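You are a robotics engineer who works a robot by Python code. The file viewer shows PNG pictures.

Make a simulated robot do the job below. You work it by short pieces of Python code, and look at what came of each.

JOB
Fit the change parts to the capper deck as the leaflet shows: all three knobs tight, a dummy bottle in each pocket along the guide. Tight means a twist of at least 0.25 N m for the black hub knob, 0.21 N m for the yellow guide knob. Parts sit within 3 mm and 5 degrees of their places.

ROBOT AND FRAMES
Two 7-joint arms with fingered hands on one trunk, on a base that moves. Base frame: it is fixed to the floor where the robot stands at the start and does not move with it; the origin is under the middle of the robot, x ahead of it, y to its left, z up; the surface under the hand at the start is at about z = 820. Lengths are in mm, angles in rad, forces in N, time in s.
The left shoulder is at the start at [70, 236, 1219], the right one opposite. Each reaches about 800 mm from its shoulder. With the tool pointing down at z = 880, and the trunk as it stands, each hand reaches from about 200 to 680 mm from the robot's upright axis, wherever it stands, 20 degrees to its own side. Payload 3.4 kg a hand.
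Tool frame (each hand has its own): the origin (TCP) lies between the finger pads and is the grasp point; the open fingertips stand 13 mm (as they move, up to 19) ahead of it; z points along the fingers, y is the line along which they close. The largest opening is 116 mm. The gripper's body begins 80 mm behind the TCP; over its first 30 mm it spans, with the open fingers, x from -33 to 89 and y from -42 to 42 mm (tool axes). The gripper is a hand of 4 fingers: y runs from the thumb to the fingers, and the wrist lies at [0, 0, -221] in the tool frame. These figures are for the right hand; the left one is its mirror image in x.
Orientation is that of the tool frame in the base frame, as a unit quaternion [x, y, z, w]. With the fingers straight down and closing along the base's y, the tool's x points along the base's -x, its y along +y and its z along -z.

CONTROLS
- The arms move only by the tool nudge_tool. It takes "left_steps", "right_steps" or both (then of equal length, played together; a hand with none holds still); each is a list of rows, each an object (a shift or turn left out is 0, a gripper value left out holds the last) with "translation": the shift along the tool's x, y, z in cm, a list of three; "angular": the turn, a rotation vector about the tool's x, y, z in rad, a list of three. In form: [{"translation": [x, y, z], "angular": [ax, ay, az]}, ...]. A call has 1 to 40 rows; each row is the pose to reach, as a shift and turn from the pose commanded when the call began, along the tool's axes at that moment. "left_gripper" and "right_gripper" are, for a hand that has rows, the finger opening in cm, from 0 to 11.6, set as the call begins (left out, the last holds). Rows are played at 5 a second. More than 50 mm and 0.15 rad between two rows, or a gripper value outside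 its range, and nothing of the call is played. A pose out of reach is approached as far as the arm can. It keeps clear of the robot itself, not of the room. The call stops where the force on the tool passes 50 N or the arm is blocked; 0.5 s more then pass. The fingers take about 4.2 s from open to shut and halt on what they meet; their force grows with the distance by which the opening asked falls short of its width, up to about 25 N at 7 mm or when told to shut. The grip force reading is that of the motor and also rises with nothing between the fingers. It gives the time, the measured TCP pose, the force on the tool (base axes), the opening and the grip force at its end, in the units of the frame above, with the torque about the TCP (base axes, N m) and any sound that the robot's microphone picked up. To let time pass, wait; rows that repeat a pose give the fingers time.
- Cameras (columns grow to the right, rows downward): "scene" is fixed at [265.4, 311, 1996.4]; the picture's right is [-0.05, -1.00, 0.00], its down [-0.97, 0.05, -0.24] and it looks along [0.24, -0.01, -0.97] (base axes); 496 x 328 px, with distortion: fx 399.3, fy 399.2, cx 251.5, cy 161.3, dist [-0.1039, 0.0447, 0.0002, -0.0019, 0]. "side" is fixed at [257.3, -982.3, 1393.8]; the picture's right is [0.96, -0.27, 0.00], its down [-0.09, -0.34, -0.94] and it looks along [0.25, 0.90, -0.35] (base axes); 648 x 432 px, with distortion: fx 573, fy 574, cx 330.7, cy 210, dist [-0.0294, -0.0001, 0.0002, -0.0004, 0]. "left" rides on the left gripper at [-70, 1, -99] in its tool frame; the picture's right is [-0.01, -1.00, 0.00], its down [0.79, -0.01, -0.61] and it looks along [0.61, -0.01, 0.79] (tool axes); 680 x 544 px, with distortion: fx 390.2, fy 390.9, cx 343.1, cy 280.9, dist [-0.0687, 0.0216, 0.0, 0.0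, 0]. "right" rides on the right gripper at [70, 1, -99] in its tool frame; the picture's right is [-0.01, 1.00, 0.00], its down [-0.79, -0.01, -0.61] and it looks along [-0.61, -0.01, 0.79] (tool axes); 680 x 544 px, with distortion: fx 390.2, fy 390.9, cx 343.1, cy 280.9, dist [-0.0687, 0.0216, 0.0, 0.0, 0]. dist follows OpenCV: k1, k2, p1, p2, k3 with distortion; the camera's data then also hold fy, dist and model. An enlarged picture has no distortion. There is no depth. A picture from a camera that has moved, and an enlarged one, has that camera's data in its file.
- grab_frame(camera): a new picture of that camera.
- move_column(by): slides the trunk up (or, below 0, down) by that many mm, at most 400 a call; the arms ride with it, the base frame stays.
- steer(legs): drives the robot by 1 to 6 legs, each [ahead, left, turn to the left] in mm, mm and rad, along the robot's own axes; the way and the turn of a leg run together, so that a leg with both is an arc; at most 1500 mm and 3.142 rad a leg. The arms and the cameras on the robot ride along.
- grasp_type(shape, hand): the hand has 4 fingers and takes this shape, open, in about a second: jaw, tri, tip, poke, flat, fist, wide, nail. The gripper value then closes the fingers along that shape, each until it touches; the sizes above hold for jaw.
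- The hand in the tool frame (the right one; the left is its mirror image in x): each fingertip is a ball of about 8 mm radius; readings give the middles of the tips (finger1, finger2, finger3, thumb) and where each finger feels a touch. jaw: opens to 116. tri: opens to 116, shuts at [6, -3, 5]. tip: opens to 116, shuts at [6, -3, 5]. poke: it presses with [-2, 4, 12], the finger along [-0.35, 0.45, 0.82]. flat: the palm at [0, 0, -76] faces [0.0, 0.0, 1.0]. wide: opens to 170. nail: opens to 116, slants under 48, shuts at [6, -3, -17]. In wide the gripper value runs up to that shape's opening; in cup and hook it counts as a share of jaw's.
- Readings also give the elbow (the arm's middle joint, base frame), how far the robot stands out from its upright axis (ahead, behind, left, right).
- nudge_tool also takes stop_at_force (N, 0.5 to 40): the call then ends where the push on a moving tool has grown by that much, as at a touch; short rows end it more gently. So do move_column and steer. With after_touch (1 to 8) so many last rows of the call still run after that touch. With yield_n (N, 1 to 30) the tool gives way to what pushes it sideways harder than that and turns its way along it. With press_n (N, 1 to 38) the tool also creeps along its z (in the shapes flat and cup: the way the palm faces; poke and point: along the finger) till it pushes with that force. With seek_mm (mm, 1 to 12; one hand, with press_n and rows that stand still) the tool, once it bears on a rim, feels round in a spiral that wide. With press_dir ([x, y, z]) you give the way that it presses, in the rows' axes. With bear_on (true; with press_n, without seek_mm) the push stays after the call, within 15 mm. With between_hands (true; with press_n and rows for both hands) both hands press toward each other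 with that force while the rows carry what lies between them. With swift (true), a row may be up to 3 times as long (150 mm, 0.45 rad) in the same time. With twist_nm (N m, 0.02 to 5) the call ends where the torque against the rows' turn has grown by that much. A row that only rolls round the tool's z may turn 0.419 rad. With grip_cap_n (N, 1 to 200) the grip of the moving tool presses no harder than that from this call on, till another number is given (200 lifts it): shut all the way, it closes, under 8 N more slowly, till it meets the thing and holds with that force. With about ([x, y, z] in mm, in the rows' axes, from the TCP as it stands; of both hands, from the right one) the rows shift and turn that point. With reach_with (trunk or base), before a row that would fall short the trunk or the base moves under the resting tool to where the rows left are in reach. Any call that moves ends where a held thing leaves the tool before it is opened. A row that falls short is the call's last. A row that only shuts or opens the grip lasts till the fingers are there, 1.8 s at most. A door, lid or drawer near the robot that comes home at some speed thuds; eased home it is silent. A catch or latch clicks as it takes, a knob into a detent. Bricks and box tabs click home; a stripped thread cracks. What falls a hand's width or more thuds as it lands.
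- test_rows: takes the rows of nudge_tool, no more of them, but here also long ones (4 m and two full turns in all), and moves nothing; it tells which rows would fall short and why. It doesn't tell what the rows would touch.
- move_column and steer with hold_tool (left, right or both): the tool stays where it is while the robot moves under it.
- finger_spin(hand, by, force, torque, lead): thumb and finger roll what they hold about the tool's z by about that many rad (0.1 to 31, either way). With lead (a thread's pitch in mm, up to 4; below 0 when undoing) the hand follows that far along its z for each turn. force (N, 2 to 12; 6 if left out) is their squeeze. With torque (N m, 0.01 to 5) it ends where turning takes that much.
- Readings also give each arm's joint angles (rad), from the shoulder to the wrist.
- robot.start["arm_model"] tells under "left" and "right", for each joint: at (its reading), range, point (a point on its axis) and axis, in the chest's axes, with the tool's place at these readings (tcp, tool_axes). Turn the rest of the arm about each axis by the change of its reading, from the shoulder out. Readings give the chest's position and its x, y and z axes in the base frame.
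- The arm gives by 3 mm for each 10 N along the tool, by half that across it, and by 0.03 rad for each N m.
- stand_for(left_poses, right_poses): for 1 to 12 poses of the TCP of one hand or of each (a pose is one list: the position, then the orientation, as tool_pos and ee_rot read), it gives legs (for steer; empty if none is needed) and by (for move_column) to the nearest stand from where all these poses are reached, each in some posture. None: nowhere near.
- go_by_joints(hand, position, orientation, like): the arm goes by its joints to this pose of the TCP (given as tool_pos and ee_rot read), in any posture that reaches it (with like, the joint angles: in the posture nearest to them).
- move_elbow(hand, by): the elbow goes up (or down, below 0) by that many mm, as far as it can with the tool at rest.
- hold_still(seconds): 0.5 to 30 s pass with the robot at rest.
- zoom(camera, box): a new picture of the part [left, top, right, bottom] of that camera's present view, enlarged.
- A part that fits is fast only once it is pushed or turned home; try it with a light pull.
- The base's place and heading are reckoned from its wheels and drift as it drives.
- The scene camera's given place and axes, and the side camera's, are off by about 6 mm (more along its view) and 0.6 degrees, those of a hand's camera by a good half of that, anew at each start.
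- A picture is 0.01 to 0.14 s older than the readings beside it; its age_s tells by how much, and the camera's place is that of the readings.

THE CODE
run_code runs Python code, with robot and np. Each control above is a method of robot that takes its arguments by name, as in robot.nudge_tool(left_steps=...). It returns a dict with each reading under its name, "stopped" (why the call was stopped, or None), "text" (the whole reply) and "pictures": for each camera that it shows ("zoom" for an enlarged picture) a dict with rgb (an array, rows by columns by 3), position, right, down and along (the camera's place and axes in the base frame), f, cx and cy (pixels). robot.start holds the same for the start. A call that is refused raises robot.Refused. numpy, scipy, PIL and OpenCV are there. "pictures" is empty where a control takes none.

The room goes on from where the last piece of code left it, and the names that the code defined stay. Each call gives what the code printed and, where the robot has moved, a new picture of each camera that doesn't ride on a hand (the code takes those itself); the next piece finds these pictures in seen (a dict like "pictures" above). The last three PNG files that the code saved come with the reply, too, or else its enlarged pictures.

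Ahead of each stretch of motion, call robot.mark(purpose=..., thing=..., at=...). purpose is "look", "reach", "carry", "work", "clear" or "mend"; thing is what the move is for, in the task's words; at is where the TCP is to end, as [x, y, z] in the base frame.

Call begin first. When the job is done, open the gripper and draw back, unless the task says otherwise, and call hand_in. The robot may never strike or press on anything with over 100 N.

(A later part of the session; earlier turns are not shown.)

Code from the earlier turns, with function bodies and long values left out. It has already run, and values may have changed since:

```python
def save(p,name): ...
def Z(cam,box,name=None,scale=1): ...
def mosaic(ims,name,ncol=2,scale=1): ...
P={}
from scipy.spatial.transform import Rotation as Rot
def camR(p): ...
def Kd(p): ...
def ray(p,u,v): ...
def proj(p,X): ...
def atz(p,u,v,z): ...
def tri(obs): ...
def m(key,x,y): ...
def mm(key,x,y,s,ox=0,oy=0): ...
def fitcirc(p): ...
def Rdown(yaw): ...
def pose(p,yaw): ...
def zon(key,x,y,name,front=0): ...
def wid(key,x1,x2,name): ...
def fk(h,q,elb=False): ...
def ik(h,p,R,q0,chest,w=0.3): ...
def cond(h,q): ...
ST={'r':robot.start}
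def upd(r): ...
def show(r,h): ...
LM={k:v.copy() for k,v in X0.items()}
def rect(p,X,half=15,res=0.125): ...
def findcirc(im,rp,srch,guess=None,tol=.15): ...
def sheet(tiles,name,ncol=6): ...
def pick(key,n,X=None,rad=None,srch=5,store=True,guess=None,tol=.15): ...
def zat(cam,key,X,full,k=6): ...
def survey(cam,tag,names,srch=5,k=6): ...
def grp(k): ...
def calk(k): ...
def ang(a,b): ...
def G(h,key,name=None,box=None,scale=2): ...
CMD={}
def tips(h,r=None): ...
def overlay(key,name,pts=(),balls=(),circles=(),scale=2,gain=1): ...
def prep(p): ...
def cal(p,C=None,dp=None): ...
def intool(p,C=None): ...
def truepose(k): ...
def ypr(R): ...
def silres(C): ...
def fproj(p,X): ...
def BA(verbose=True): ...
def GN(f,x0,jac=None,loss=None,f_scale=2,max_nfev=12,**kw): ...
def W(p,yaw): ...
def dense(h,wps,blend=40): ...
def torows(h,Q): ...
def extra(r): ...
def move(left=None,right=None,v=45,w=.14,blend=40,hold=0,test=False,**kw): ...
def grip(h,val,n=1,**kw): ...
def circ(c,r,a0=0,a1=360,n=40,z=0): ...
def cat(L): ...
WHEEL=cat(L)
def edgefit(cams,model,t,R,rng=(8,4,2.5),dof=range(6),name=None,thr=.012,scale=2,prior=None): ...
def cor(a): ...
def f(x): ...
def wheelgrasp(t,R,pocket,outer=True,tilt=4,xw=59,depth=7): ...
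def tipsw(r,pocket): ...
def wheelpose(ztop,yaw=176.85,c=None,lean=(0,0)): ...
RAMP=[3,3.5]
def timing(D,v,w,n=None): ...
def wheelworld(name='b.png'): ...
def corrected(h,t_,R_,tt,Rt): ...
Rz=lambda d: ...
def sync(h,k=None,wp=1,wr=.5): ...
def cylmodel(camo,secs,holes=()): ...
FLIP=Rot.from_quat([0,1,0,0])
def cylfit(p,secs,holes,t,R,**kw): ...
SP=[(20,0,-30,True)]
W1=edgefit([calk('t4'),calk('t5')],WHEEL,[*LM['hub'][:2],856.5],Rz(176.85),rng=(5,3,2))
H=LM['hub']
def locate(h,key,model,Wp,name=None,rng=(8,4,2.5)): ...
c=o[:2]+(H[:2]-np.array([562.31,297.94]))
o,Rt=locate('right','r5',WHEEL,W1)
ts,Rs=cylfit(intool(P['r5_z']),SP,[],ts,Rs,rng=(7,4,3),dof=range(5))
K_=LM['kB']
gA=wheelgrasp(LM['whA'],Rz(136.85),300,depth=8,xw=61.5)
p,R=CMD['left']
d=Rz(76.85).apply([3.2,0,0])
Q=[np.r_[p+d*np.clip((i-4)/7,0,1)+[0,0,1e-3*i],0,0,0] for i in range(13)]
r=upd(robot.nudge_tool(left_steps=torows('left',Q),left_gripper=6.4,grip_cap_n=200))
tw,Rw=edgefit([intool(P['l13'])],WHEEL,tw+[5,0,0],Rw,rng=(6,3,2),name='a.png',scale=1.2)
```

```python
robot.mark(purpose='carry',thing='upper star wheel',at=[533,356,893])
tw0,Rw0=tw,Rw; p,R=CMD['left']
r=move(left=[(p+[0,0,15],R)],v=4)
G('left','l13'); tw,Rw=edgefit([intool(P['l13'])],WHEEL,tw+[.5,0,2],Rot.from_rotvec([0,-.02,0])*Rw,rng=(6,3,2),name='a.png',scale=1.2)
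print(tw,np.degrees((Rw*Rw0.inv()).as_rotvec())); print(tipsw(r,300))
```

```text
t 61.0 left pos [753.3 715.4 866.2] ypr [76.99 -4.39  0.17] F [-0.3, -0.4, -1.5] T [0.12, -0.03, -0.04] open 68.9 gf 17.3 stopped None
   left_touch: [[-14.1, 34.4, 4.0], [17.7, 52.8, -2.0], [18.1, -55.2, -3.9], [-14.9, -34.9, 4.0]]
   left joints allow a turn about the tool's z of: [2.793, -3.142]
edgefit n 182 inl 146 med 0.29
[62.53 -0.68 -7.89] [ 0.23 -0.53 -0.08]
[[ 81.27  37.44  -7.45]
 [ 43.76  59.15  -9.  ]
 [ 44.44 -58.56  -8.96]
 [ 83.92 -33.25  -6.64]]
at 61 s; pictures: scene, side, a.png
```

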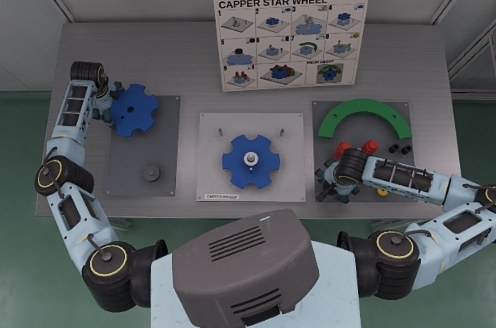

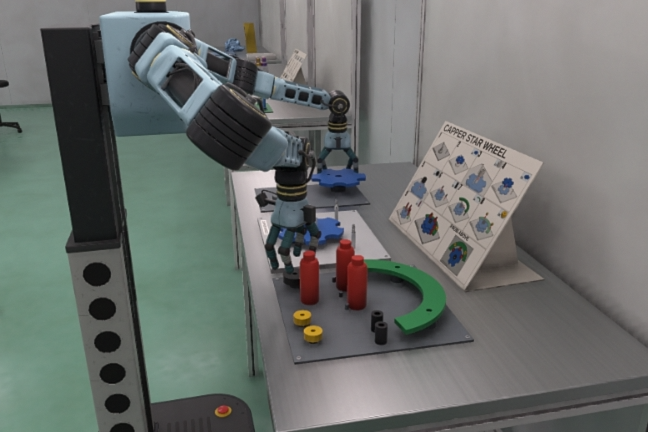

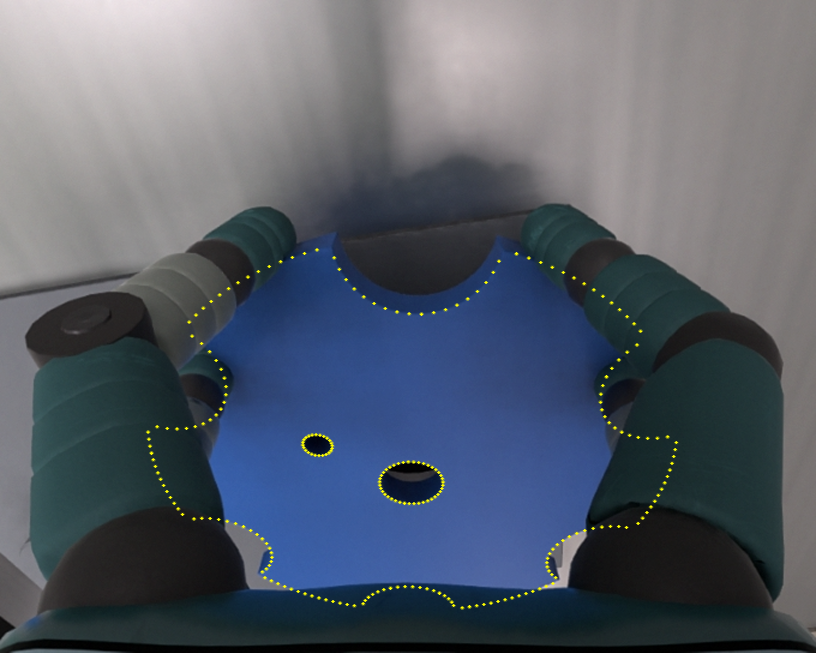

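```python
RAMP[:]=[5,5]; sync('left',wp=.6)
tw0,Rw0=tw,Rw; e=wheelpose(932,lean=(0,.5)); p,R=CMD['left']; print(e[0],ypr(e[1]))
mid=p+(e[0]-p)*.25; mid[2]=930
r=move(left=[(mid,Rot.from_rotvec(.25*(e[1]*R.inv()).as_rotvec())*R),e],v=22,w=.06,blend=40); RAMP[:]=[3,3.5]
G('left','l14'); tw,Rw=edgefit([intool(P['l14'])],WHEEL,tw,Rw,rng=(6,3,2),name='a.png',scale=1.2)
print(tw,np.degrees((Rw*Rw0.inv()).as_rotvec())); print(tipsw(r,300))
if not r['stopped']: t_,R_=wheelworld()
```

```text
[532.47 353.79 928.4 ] [117.43  -3.91   0.6 ]
t 67.1 left pos [530.1 354.9 928.1] ypr [117.3   -3.79   0.83] F [0.1, -0.8, -1.7] T [0.08, 0.07, 0.03] open 68.9 gf 17.5 stopped None
   left_touch: [[-14.6, 33.5, 4.4], [19.5, 52.6, -2.0], [18.5, -54.8, -3.7], [-15.0, -33.6, 1.7]]
   left joints allow a turn about the tool's z of: [5.061, -1.396]
edgefit n 176 inl 141 med 0.27
[62.47 -0.61 -7.96] [-0.23 -0.05  0.21]
[[ 81.09  37.61  -7.75]
 [ 43.96  57.39  -8.44]
 [ 44.57 -58.51  -8.82]
 [ 83.97 -33.07  -6.63]]
edgefit n 359 inl 288 med 0.26
world [560.73 299.54 932.96] [176.65  -0.02   0.58] [562.13 298.29 915.2 ]
at 67 s; pictures: scene, side, a.png, b.png
```

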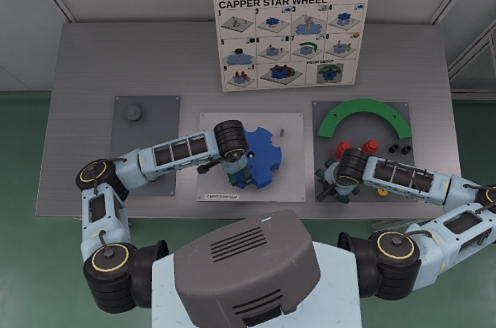

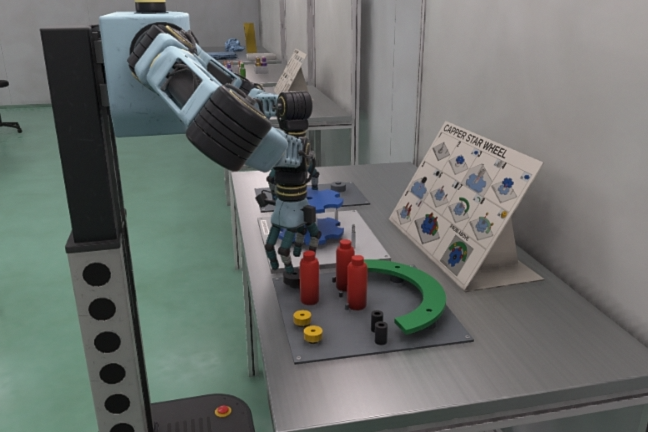

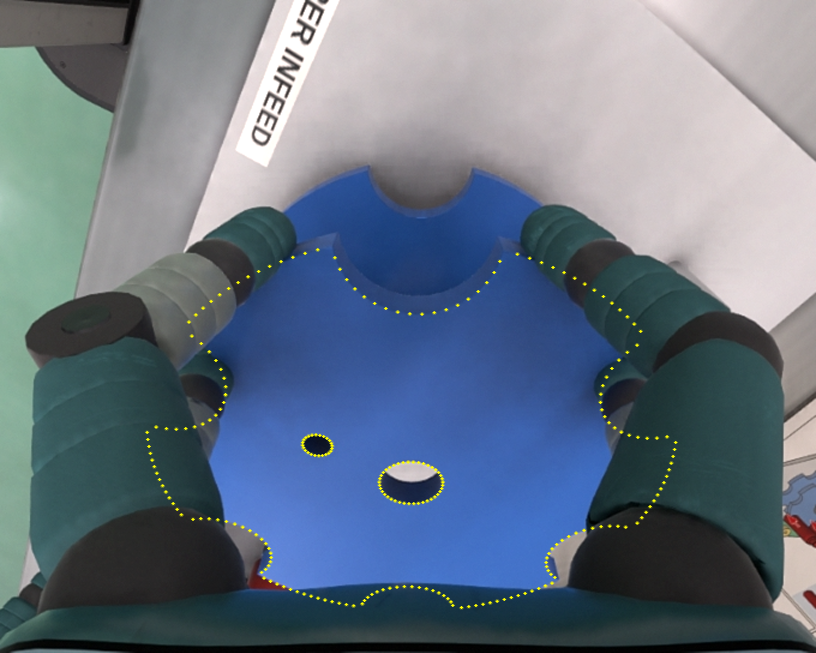

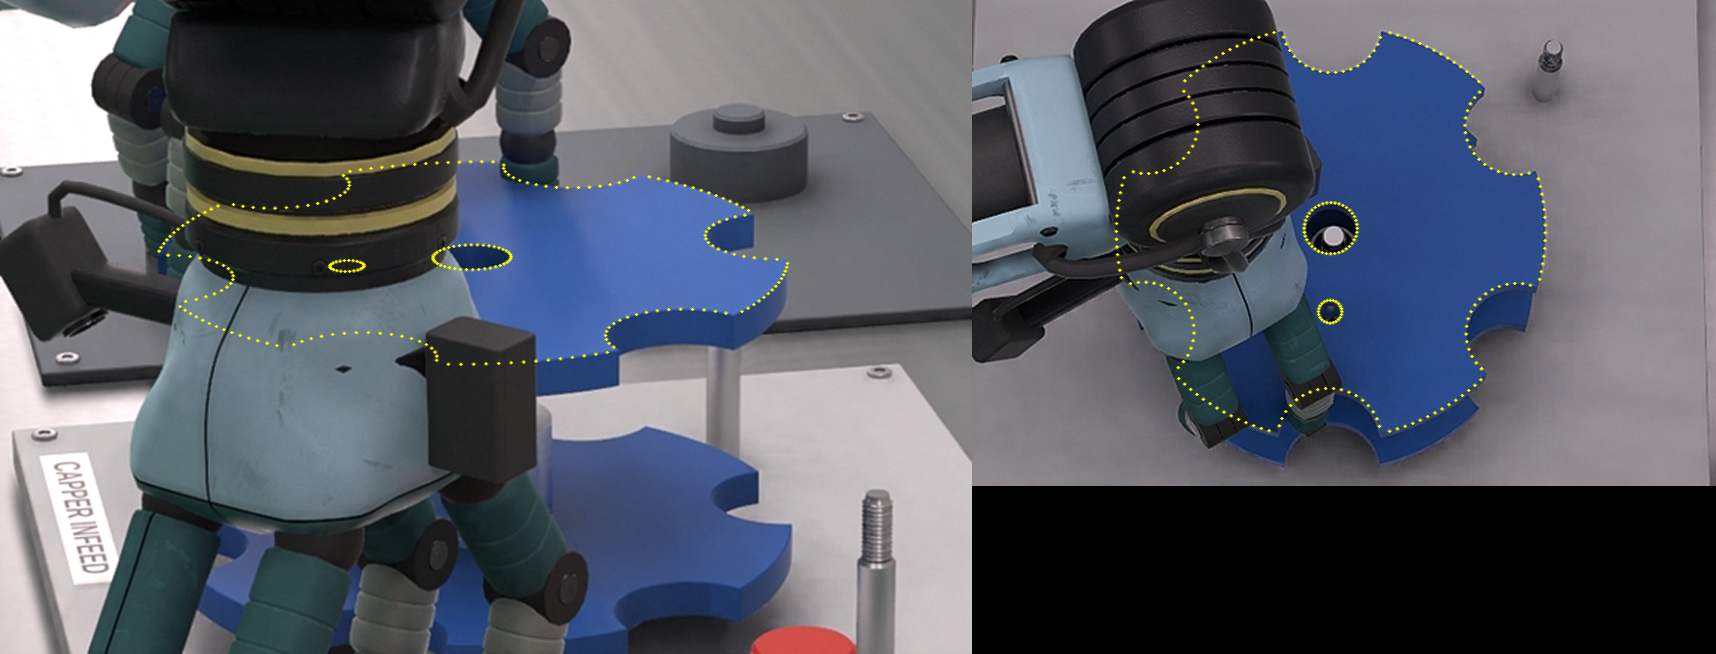

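```python
r=move(left=[corrected('left',t_,R_,[*LM['hub'][:2],916],Rz(176.8))],v=10)
t_,R_=wheelworld(); print('pinhole',t_+R_.apply([34,0,0]),LM['pin'])
if np.linalg.norm(t_[:2]-LM['hub'][:2])<1.5:
    c=LM['hub'][:2]
    r=move(left=[corrected('left',t_,R_,[*c,914],Rz(176.8)),corrected('left',t_,R_,[*c,895.7],Rz(176.8))],v=4,blend=1,stop_at_force=5)
    G('left','l10'); tw,Rw=edgefit([intool(P['l10'])],WHEEL,tw,Rw,rng=(6,3,2),name='a.png',scale=1.2); print(tw)
    t_,R_=wheelworld()
```

```text
t 68.2 left pos [531.9 353.6 910.7] ypr [117.41  -4.13   0.5 ] F [-0.2, -1.0, -1.9] T [0.08, 0.05, -0.01] open 68.9 gf 17.7 stopped None
   left_touch: [[-13.4, 34.3, 3.2], [18.8, 52.0, -2.4], [18.8, -54.8, -3.1], [-15.0, -33.9, 2.1]]
   left joints allow a turn about the tool's z of: [5.061, -1.396]
edgefit n 317 inl 248 med 0.22
world [561.86 297.75 916.  ] [176.71   0.01   0.13] [562.13 298.29 915.2 ]
pinhole [527.91 299.7  916.  ] [528.16 300.19 902.89]
t 70.3 left pos [533.2 353.3 892. ] ypr [117.67  -4.25   0.29] F [0.1, -0.6, -0.3] T [0.0, 0.0, 0.01] open 68.9 gf 17.1 stopped None
   left_touch: [[-14.7, 34.5, 4.3], [18.7, 51.5, -2.3], [18.8, -54.7, -3.7], [-14.8, -33.5, 2.0]]
   left joints allow a turn about the tool's z of: [5.061, -1.571]
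edgefit n 168 inl 123 med 0.32
[62.34 -0.56 -8.63]
edgefit n 276 inl 195 med 0.33
world [562.51 298.45 896.58] [177.11   0.48   0.34] [562.13 298.29 915.2 ]
at 70 s; pictures: scene, side, a.png, b.png
```

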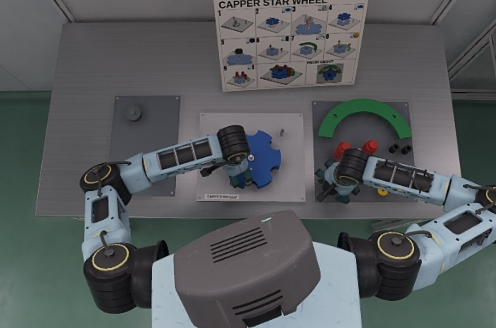

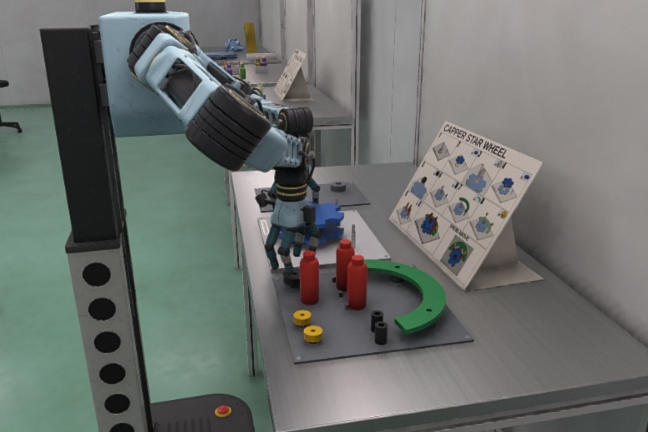

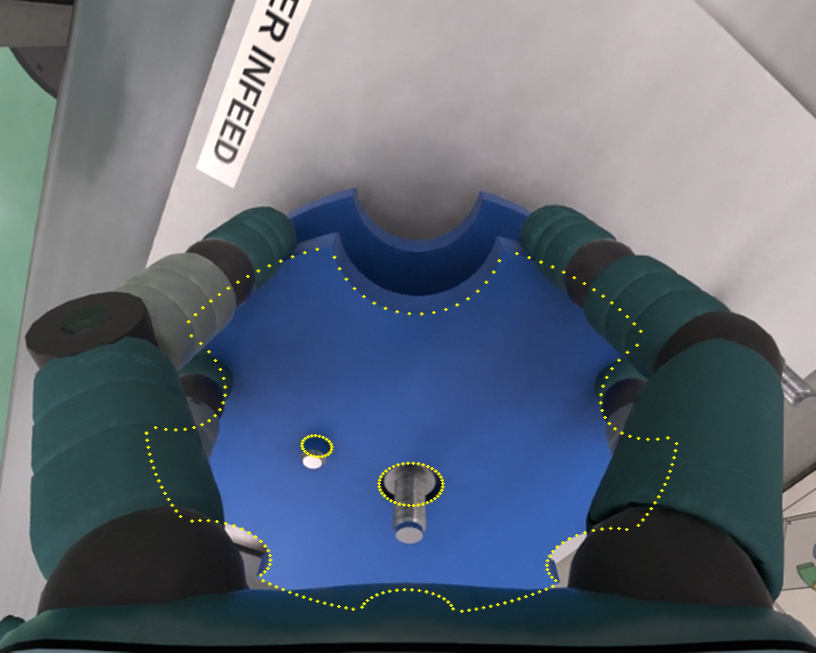

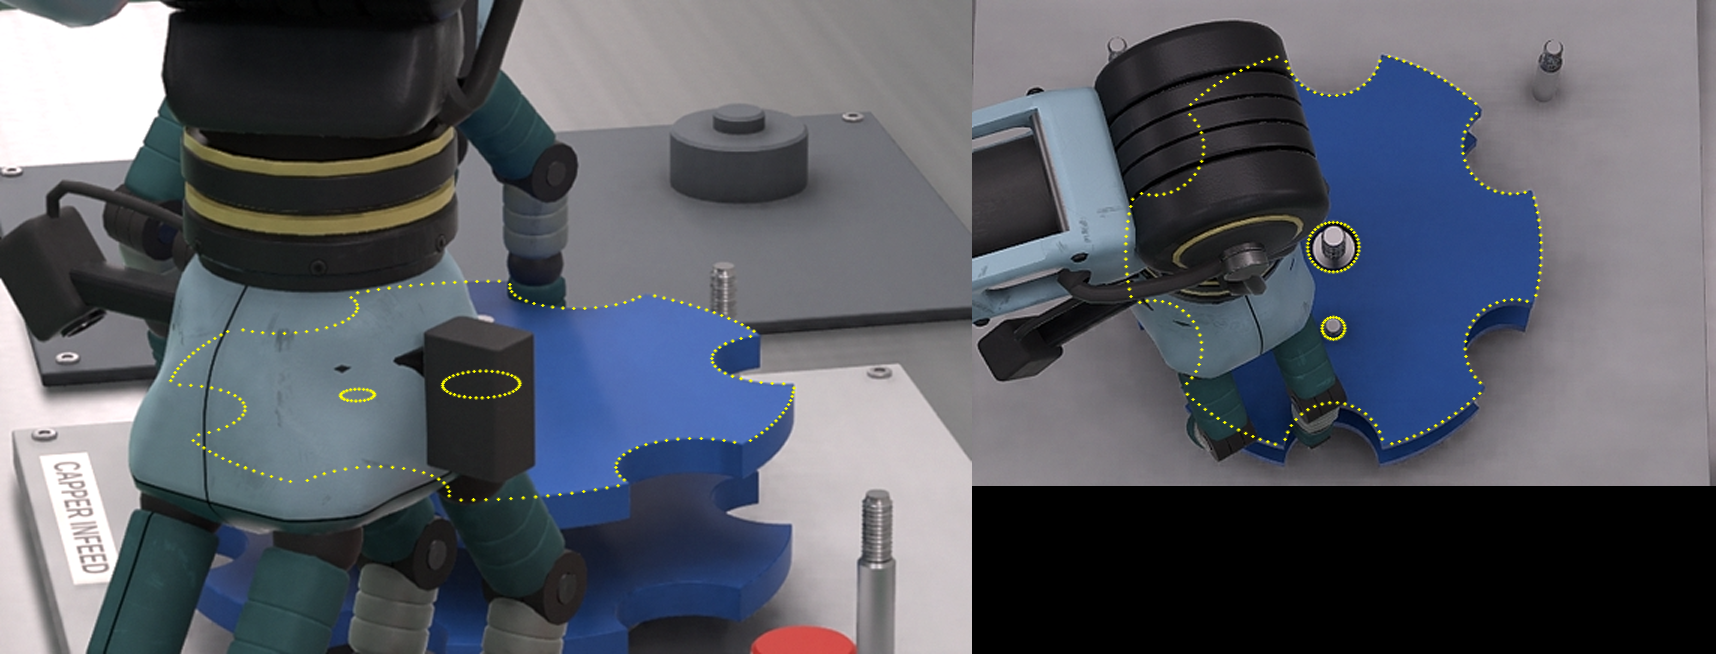

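```python
T=[pick('r6',n,srch=3)[0] for n in ['kB','RtNL']]; BA(['kB']); o,R=truepose('r6'); print(o,ypr(R),CMD['right'][0]); sync('right','r6')
robot.mark(purpose='clear',thing='upper star wheel',at=[540,580,1010])
r=grip('left',12.6)
p,R=CMD['left']; K_=LM['kB']
robot.mark(purpose='reach',thing='black hub knob',at=[float(K_[0]),float(K_[1]),850.5])
r=move(left=[(p+[0,0,70],R),W([540,580,1010],105)],right=[W([K_[0],K_[1],850.5],-50)],blend=30)
KB=[(25,0,-16,True)]; KBH=[(5.25,0)]
G('right','r7',box=[200,140,480,364])
ts,Rs=cylfit(intool(P['r7']),KB,KBH,[0,0,-3.5],FLIP,rng=(14,7,4,3),dof=range(5),name='a.png',scale=1.3,thr=.006); print(ts,Rs.apply([0,0,-1])*100)
```

```text
rms 0.6 [('r0b', 'b3', 2.6), ('D1_b3', 'b3', 1.7), ('s1', 'postR', 1.4)]
left [ 1.4   1.23 -1.59] [-4.04 -3.98 -0.28] sd [0.36 0.43 0.66]
right [ 2.17  0.42 -1.  ] [ 3.31 -0.85  3.04] sd [0.33 0.44 0.66]
kB [475.95  68.26 853.8 ] [0.48 0.45 0.77]
[473.92  67.78 885.82] [-49.94  -0.12  -0.16] [475.92  68.21 885.  ]
t 72.0 left pos [533.2 353.5 891.6] ypr [117.67  -4.3    0.19] F [0.6, -0.4, 0.4] T [-0.02, -0.03, 0.02] open 128.2 gf 0.1 stopped None
[[-19.2, 71.1, 2.0], [19.3, 72.1, 0.8], [18.8, -71.0, 1.2], [-19.1, -70.6, 1.4]]
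   left_mean force: [-0.29, -0.01, 0.12]
   right_mean force: [0.15, -0.02, 0.19]
   left joints allow a turn about the tool's z of: [5.061, -1.571]
t 75.0 left pos [ 538.3  579.1 1009.4] ypr [105.11   0.34  -0.12] F [-0.1, -0.7, 0.1] T [-0.03, 0.04, 0.01] open 127.3 gf 0.1 stopped None
t 75.0 right pos [476.3  69.5 850. ] ypr [-49.9   -0.1   -0.21] F [0.0, 0.5, 0.5] T [0.01, -0.04, 0.01] open 54.1 gf 0.1 stopped None
   left joints allow a turn about the tool's z of: [4.189, -1.745]
   right joints allow a turn about the tool's z of: [2.618, -3.491]
edgefit n 112 inl 99 med 0.36
[-0.63 -0.7  -3.41] [  0.17   0.17 100.  ]
at 75 s; pictures: scene, side, a.png
```

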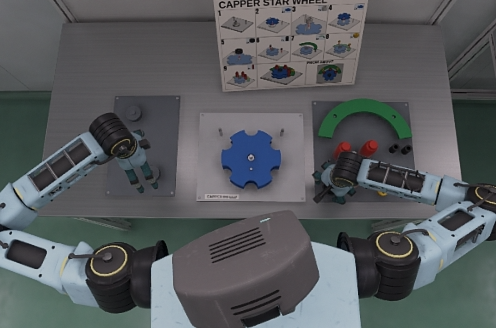

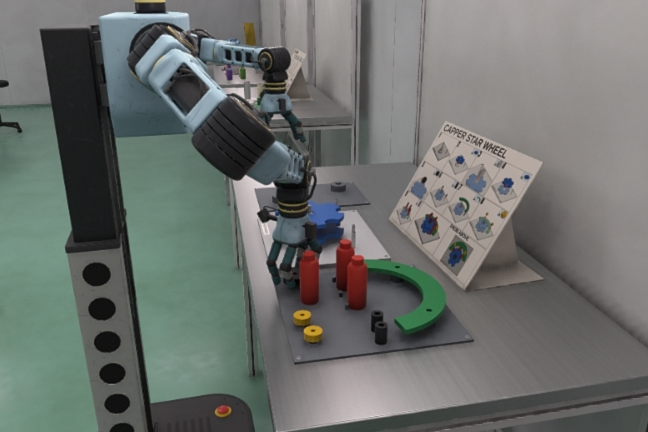

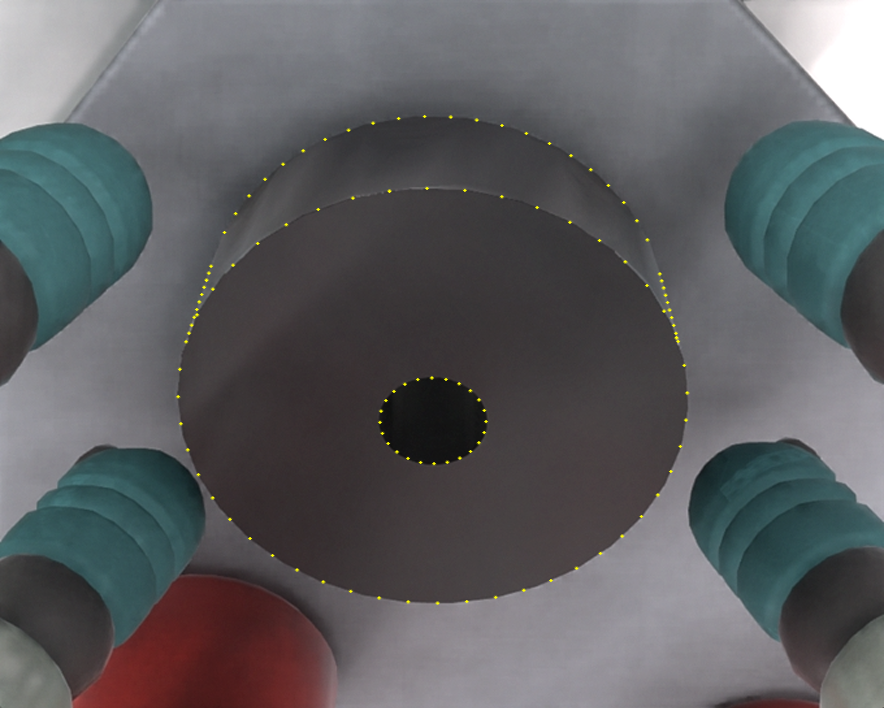

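```python
G('scene','t5',box=[200,122,305,192]); G('side','t4',box=[256,180,364,252])
W2=edgefit([calk('t4'),calk('t5')],WHEEL,[*LM['hub'][:2],896.5],Rz(176.85),rng=(4,3,2),dof=[0,1,2,5]); print(W2[0],W2[1].as_euler('ZYX',degrees=True))
r=grip('right',2.2,n=2,grip_cap_n=12)
H=LM['hub']; CMD['right']=(LM['kB']-CMD['right'][1].apply(ts),CMD['right'][1]); p,R=CMD['right']
robot.mark(purpose='carry',thing='black hub knob',at=[float(H[0]),float(H[1]),940])
r=move(right=[W([p[0],p[1],960],-50),W([H[0],H[1],962],110),W([H[0],H[1],944],110)],v=35,w=.148,blend=20)
G('right','r8')
G('right','r8_z',box=[200,140,480,364]); ts,Rs=cylfit(intool(P['r8_z']),KB,KBH,[0,0,-3.6],FLIP,rng=(10,5,3),dof=range(5),thr=.006); print(ts,Rs.apply([0,0,-1])*100)
o,Rt=locate('right','r8',WHEEL,W2,'a.png'); print('bottom',o+Rt.apply(ts+Rs.apply([0,0,-28])),H)
G('side','t4',box=[270,175,351,229]); tk,Rk=cylfit(calk('t4'),KB+[(12,-20,-28,False)],KBH,o+Rt.apply(ts),Rot.identity(),rng=(4,3,2),dof=[0,2],name='b.png',scale=1.5,thr=.006); print(tk,o+Rt.apply(ts))
```

```text
edgefit n 342 inl 277 med 0.25
[562.69 298.25 896.43] [176.75   0.     0.  ]
t 76.3 right pos [476.2  69.6 849.9] ypr [-49.9   -0.1   -0.21] F [-0.1, 0.5, 0.1] T [-0.05, 0.0, 0.0] open 34.1 gf 8.4 stopped None
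[[19.2, 22.8, 3.8], [-18.7, 25.9, 3.6], [-18.6, -23.7, 4.4], [18.6, -23.0, 4.2]]
   left_mean force: [0.15, 0.06, -0.11]
   right_mean force: [-0.18, -0.11, 0.07]
   right_touch: [[16.3, 18.4, 3.9], [-16.2, 19.9, 3.3], [-16.4, -19.2, 3.9], [15.6, -17.7, 3.4]]
   right joints allow a turn about the tool's z of: [2.618, -3.491]
t 82.7 right pos [563.2 298.6 942.1] ypr [109.95   0.19  -0.13] F [-0.5, -0.9, -0.4] T [-0.01, -0.03, 0.01] open 34.1 gf 12.0 stopped None
   right_touch: [[15.8, 18.4, 3.9], [-16.2, 19.5, 4.4], [-16.2, -18.8, 4.4], [15.6, -18.2, 4.2]]
   right joints allow a turn about the tool's z of: [5.411, -1.047]
edgefit n 107 inl 87 med 0.41
[-0.87  0.48 -4.13] [  0.78  -0.57 100.  ]
edgefit n 157 inl 102 med 0.45
tool by vision [563.26 299.07 942.11] [110.08   0.51   0.18] cmd [562.15 298.34 944.  ] [110.   0.   0.]
bottom [562.74 299.34 918.23] [562.15 298.34 915.14]
edgefit n 140 inl 104 med 0.59
[562.78 299.76 945.86] [562.51 299.76 946.23]
at 83 s; pictures: scene, side, a.png, b.png
```

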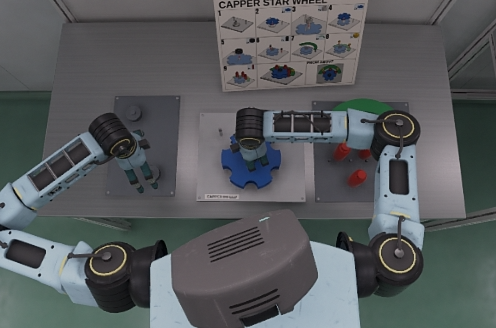

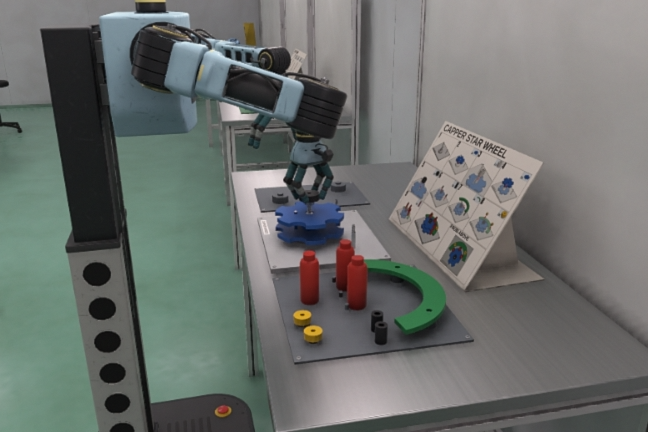

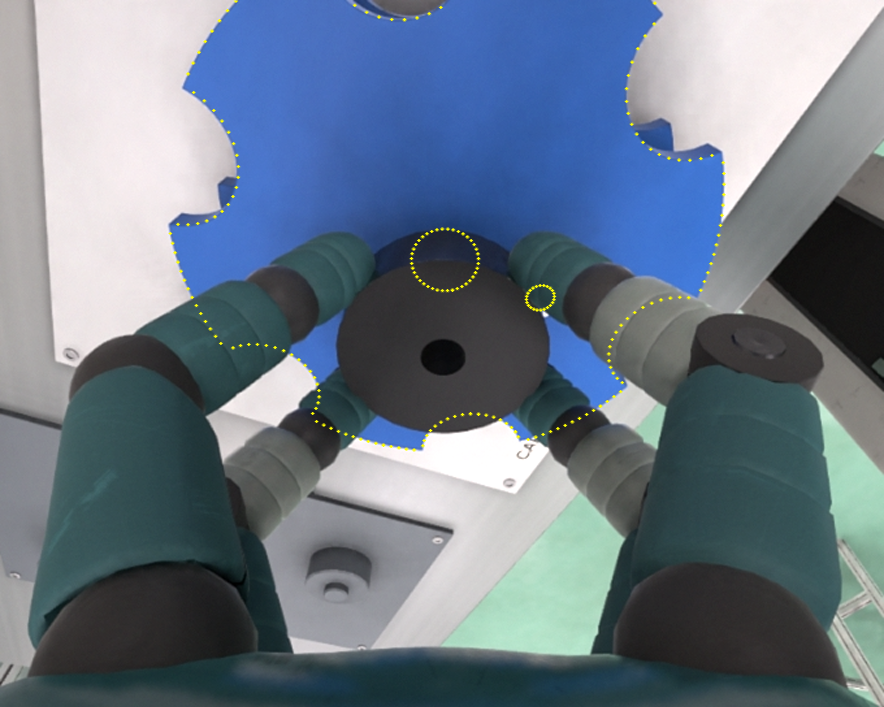

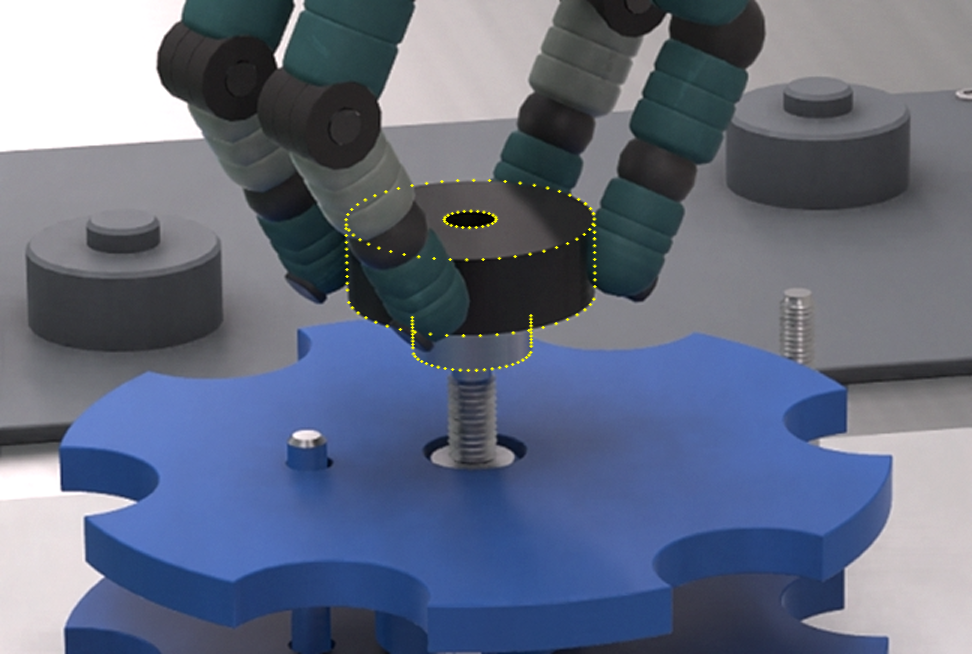

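```python
def upright(R):
    a=R.apply([0,0,1]); ax=np.cross(a,[0,0,1]); return Rot.from_rotvec(ax)
CMD['right']=(o,Rot.concatenate([Rt,Rot.from_quat(r['right_ee_rot'])]).mean())
Rk=upright(CMD['right'][1]*Rs)*CMD['right'][1]; print(ypr(Rk))
bt=ts+Rs.apply([0,0,-28])
def kp(z): return (np.r_[H[:2],z]-Rk.apply(bt),Rk)
r=move(right=[kp(917),kp(900)],v=2,blend=.5,stop_at_force=3)
def knobside(secs,holes,g,name='b.png',cam='side'):
    full=G(cam,'t0'); zat(cam,'t4',np.array(g)-[0,0,15],full,8 if cam=='side' else 4)
    tk,_=cylfit(calk('t4'),secs,holes,g,Rot.identity(),rng=(6,3,2),dof=[0,2],name=name,scale=1.3,thr=.006); print('knob top',tk); return tk
tk=knobside(KB,KBH,[H[0],H[1],r['right_tool_pos'][2]+4])
```

```text
[110.02  -0.44   0.33]
t 85.6 right pos [562.  297.2 926.7] ypr [110.04  -0.54   0.23] F [-0.1, 0.7, -1.7] T [0.0, 0.01, -0.02] open 34.1 gf 12.3 stopped stopped in row 12 (right hand): the force on the tool changed by as much as was asked; the commanded pose now lies on the row's line, as far along as the tool got
   right_touch: [[16.4, 17.7, 3.7], [-15.9, 19.8, 4.0], [-16.0, -19.2, 3.4], [16.4, -18.6, 4.3]]
   right joints allow a turn about the tool's z of: [5.585, -1.047]
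   stopped in row 12 (right hand): the force on the tool changed by as much as was asked; the commanded pose now lies on the row's line, as far along as the tool got
edgefit n 96 inl 76 med 0.32
knob top [562.36 298.34 930.51]
at 86 s; pictures: scene, side, b.png
```

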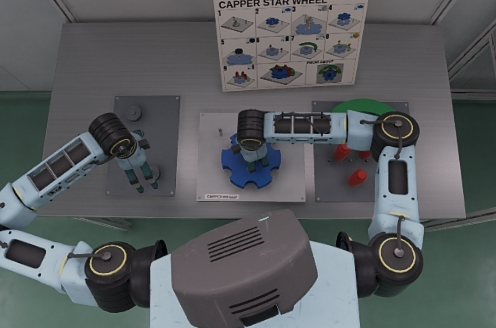

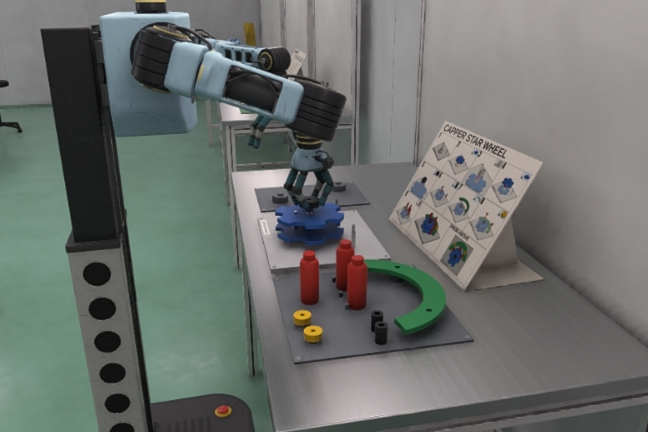

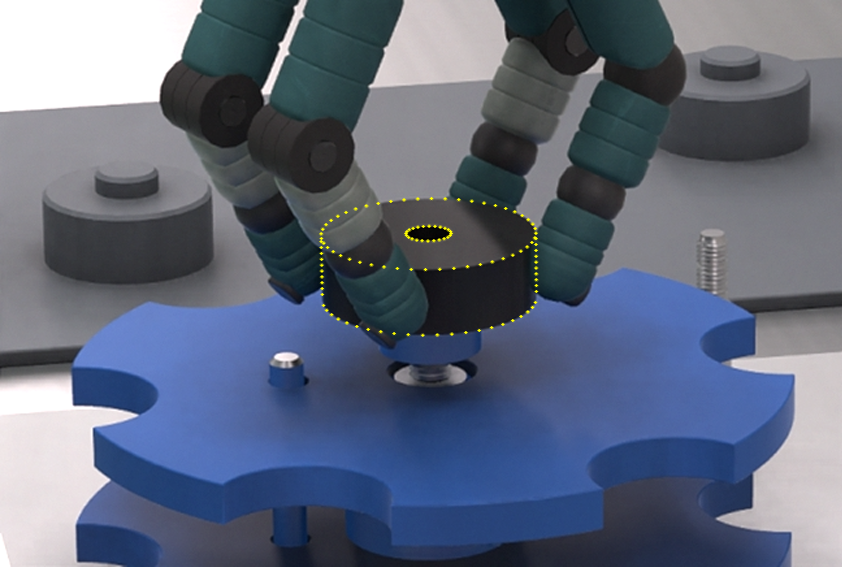

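```python
def roll(h,a,step=.4,about=None,dz=0,ramp=True,**kw):
    n=1; prof=(lambda n:np.array([min(1,(i+1)/2,(n-i)/2) for i in range(n)])) if ramp else (lambda n:np.ones(n))
    while prof(n).sum()*step<abs(a): n+=1
    u=np.cumsum(prof(n)); u/=u[-1]
    rows=[{'translation':[0,0,float(dz*x/10)],'angular':[0,0,float(a*x)]} for x in u]
    if about is not None: kw['about']=[float(x) for x in about]
    y0=ypr(Rot.from_quat(ST['r'][h+'_ee_rot']))[0]
    r=upd(robot.nudge_tool(**{h+'_steps':rows},**kw)); show(r,h); extra(r)
    if r['stopped']:
        b=np.sign(a)*((np.sign(a)*np.radians(y0-ypr(Rot.from_quat(r[h+'_ee_rot']))[0])+.05)%(2*np.pi)-.05); dz*=b/a; a=b; print('turned',a)
    p,R=CMD[h]; c=np.zeros(3) if about is None else np.array(about,float); R2=R*Rot.from_rotvec([0,0,a]); CMD[h]=(p+R.apply(c+[0,0,dz])-R2.apply(c),R2)
    if 'press_n' in kw: CMD[h][0][2]=r[h+'_tool_pos'][2]
    return r
robot.mark(purpose='work',thing='black hub knob',at=[float(H[0]),float(H[1]),921])
r=roll('right',5.3,about=[bt[0],bt[1],0],press_n=2,twist_nm=.3)
tk=knobside(KB,KBH,tk-[0,0,1])
```

```text
t 89.1 right pos [562.6 298.  925.4] ypr [166.11  -0.75  -0.49] F [3.5, 1.7, 2.3] T [-0.02, 0.0, 0.07] open 34.0 gf 12.0 stopped None
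   right_touch: [[16.1, 18.7, 3.6], [-16.0, 19.0, 4.4], [-15.6, -19.6, 4.0], [16.4, -19.1, 4.7]]
   right joints allow a turn about the tool's z of: [0.175, -6.283]
edgefit n 79 inl 50 med 0.53
knob top [561.04 298.34 929.28]
at 89 s; pictures: scene, side, b.png
```

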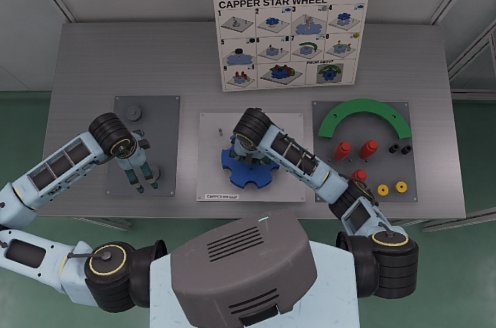

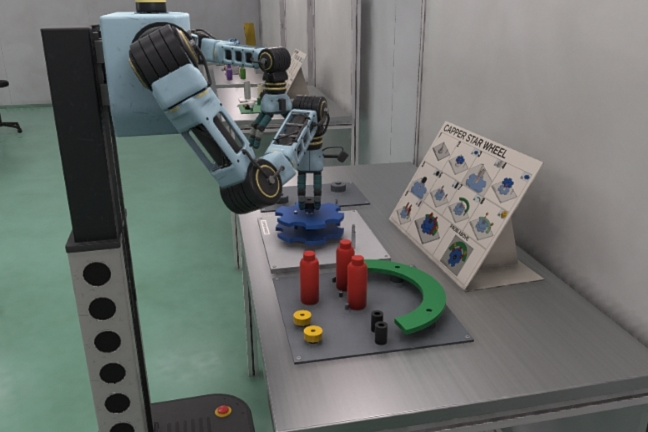

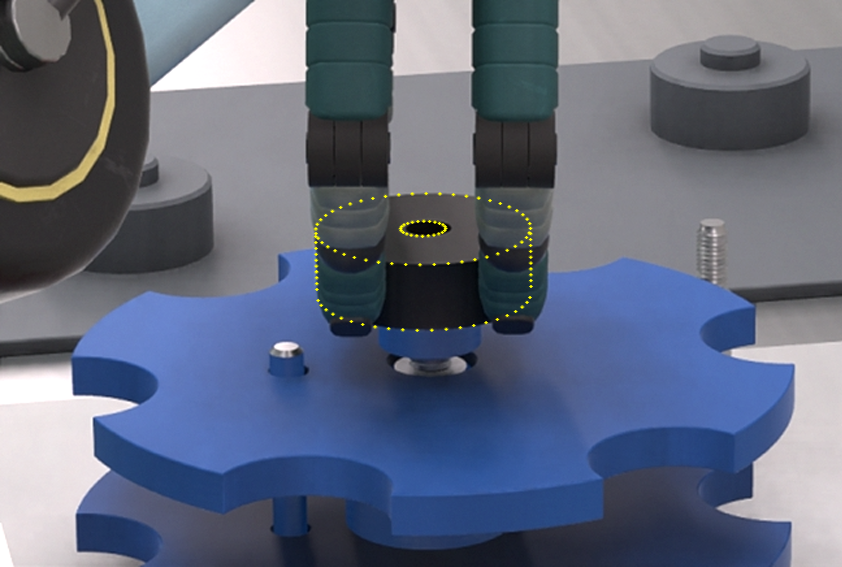

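```python
r=upd(robot.grasp_type(shape='tip',hand='right')); show(r,'right'); extra(r); print(r['right_fingertips'],r['right_joint angles'],r['right_elbow'])
G('right','r9','a.png',scale=1.2)
tk=knobside(KB,KBH,[562.3,298.3,929.3])
```

```text
t 90.0 right pos [561.4 297.4 924.3] ypr [166.22  -0.86  -0.47] F [-0.4, 0.4, 0.2] T [-0.01, -0.04, 0.01] open 115.1 gf 0.1 stopped None
[[18.7, 61.7, 6.3], [-18.8, 64.2, 4.6], [-19.3, -64.0, 5.5], [18.8, -63.8, 4.8]] [0.459, 0.119, -0.871, 1.794, 0.475, -1.974, 2.796] [389.1, 59.8, 1046.8]
edgefit n 79 inl 56 med 0.37
knob top [562.43 298.3  929.25]
at 90 s; pictures: scene, side, a.png, b.png
```

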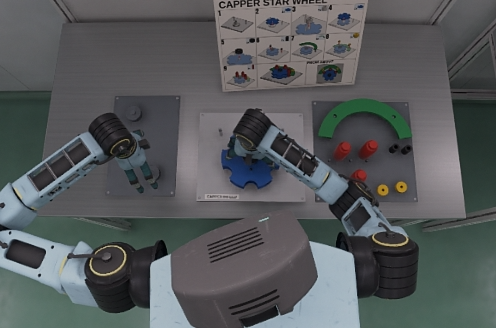

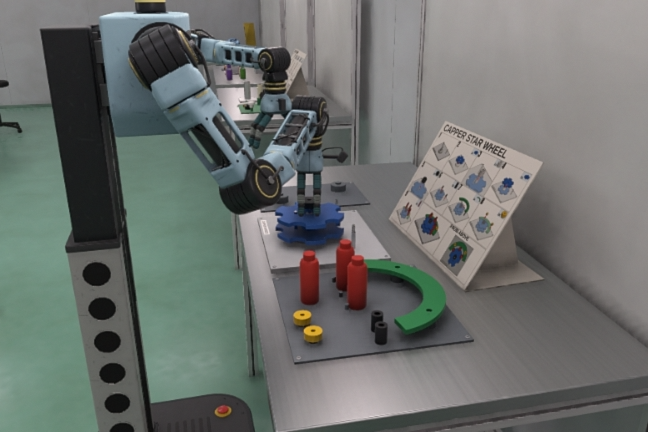

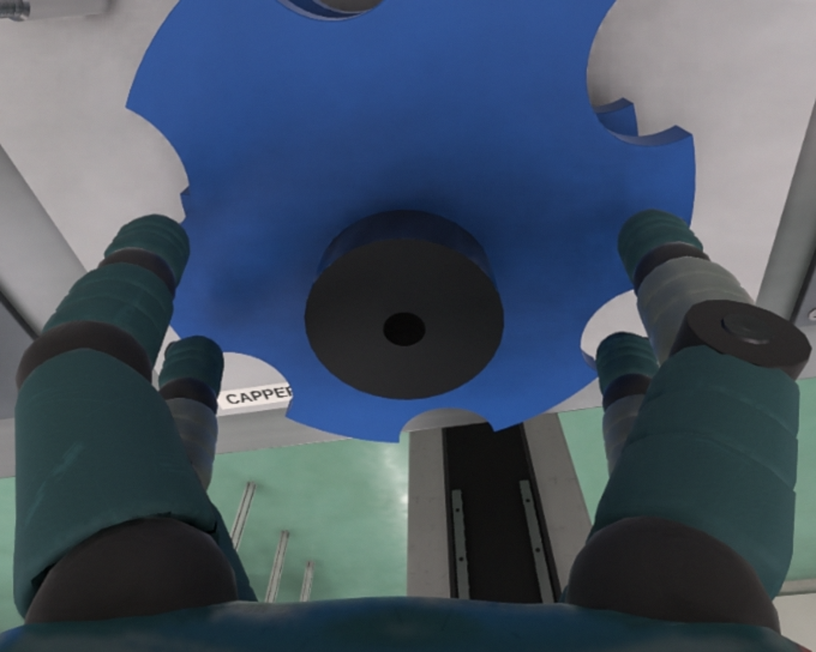

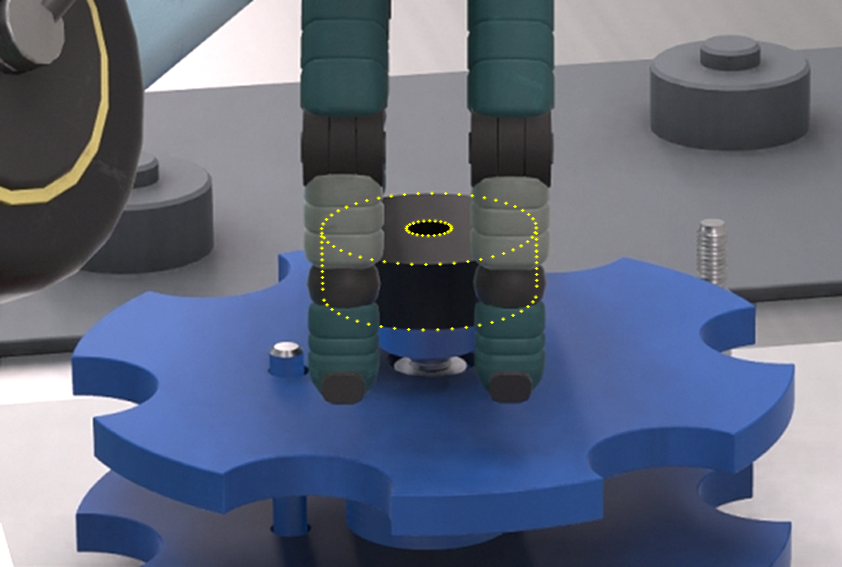

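```python
o,Rt=locate('right','r9',WHEEL,W2); CMD['right']=(o,Rot.concatenate([Rt,Rot.from_quat(r['right_ee_rot']),CMD['right'][1]]).mean())
p,R=CMD['right']; a=-3.0; R2=R*Rot.from_rotvec([0,0,a]); want=np.r_[H[:2],p[2]]-R2.apply([9,-1.7,0])
M=(R.as_matrix()-R2.as_matrix())[:2,:2]; c=np.linalg.solve(M,(want-p)[:2]); print(c)
r=roll('right',a,about=[c[0],c[1],0],right_gripper=6.4); print(r['right_fingertips'],r['right_joint angles'],r['right_elbow'])
G('right','r9'); ts,Rs=cylfit(intool(P['r9']),KB,KBH,[9,-1.7,-4.5],FLIP,rng=(10,5,3,2),dof=range(5),thr=.006,name='a.png',scale=1.3); print(ts,Rs.apply([0,0,-1])*100)
o,Rt=locate('right','r9',WHEEL,W2)
```

```text
edgefit n 159 inl 115 med 0.34
tool by vision [561.74 297.88 923.9 ] [166.26  -0.8   -0.17] cmd [563.05 298.36 925.4 ] [166.35  -0.52  -0.19]
[ 4.69 -0.81]
t 92.4 right pos [572.4 296.6 924.5] ypr [-21.56   0.8    0.55] F [0.9, 0.1, 0.0] T [0.02, -0.03, -0.01] open 64.3 gf 0.1 stopped None
   right joints allow a turn about the tool's z of: [3.316, -3.316]
[[19.2, 41.1, 5.4], [-18.6, 39.4, 5.0], [-18.7, -40.0, 4.8], [19.3, -40.6, 4.7]] [0.951, 0.347, -1.361, 1.766, 1.007, -1.642, 0.131] [473.5, 3.5, 1136.3]
edgefit n 105 inl 95 med 0.19
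[ 9.46 -1.43 -4.66] [-0.56 -1.34 99.99]
edgefit n 152 inl 112 med 0.26
tool by vision [571.66 296.27 924.44] [-21.71   0.65   0.49] cmd [571.14 296.57 923.78] [-21.84   0.76   0.17]
at 92 s; pictures: scene, side, a.png
```

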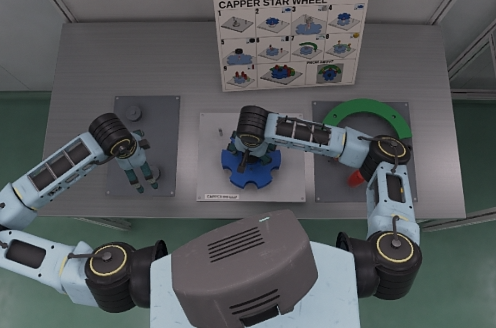

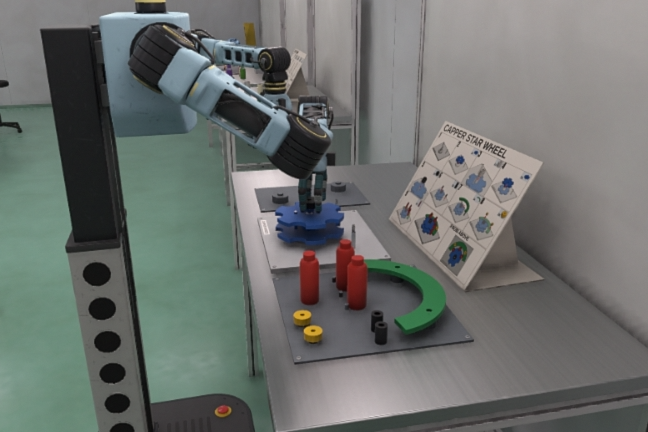

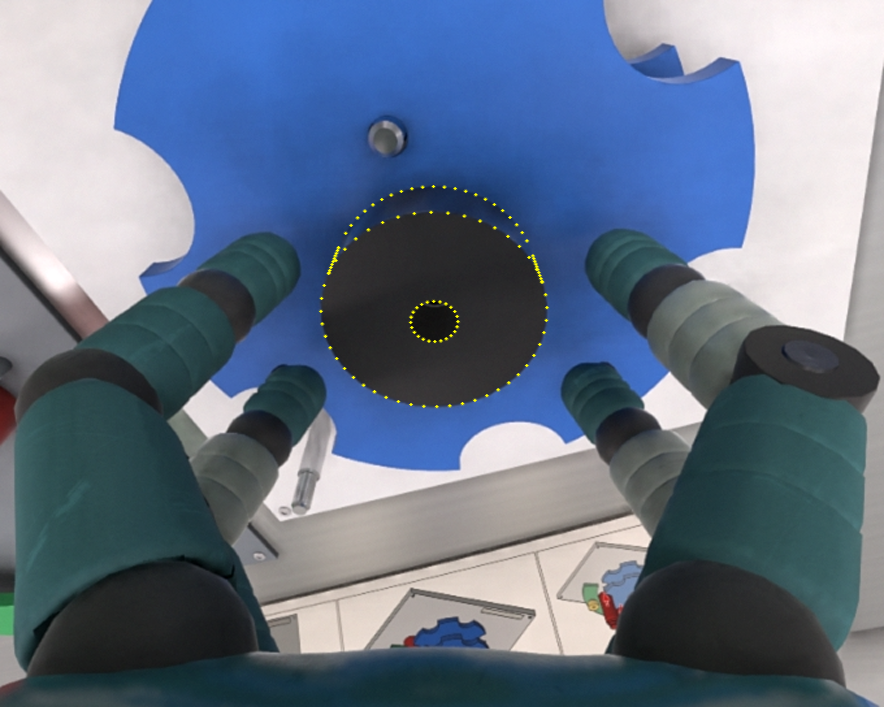

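```python
CMD['right']=(o,Rt)
Rk=Rdown(np.radians(-21.7))
r=move(right=[(np.r_[H[:2],925.3]-Rk.apply([1,0,0]),Rk)],v=8,hold=4,right_gripper=2.4,grip_cap_n=8); print(r['right_fingertips'])
G('right','r9'); ts,Rs=cylfit(intool(P['r9']),KB,KBH,[1,0,-4],FLIP,rng=(10,5,3,2),dof=range(5),thr=.006,name='a.png',scale=1.3); print(ts,Rs.apply([0,0,-1])*100)
```

```text
t 93.9 right pos [563.2 296.2 923.5] ypr [-21.68   0.13   0.09] F [0.4, -1.1, -0.4] T [-0.05, -0.03, -0.05] open 34.3 gf 5.4 stopped None
   left_mean force: [-0.14, 0.01, 0.15]
   right_mean force: [1.08, -0.86, 0.16]
   right_touch: [[15.6, 20.6, 3.7], [-13.6, 19.8, 4.0], [-15.0, -18.0, 3.5], [16.6, -19.8, 4.9]]
   right joints allow a turn about the tool's z of: [3.316, -3.316]
[[19.3, 26.0, 3.8], [-19.5, 23.3, 4.1], [-18.5, -22.6, 4.7], [19.1, -25.4, 3.9]]
edgefit n 111 inl 98 med 0.19
[ 1.77  0.61 -5.16] [  0.16  -0.72 100.  ]
at 94 s; pictures: scene, side, a.png
```

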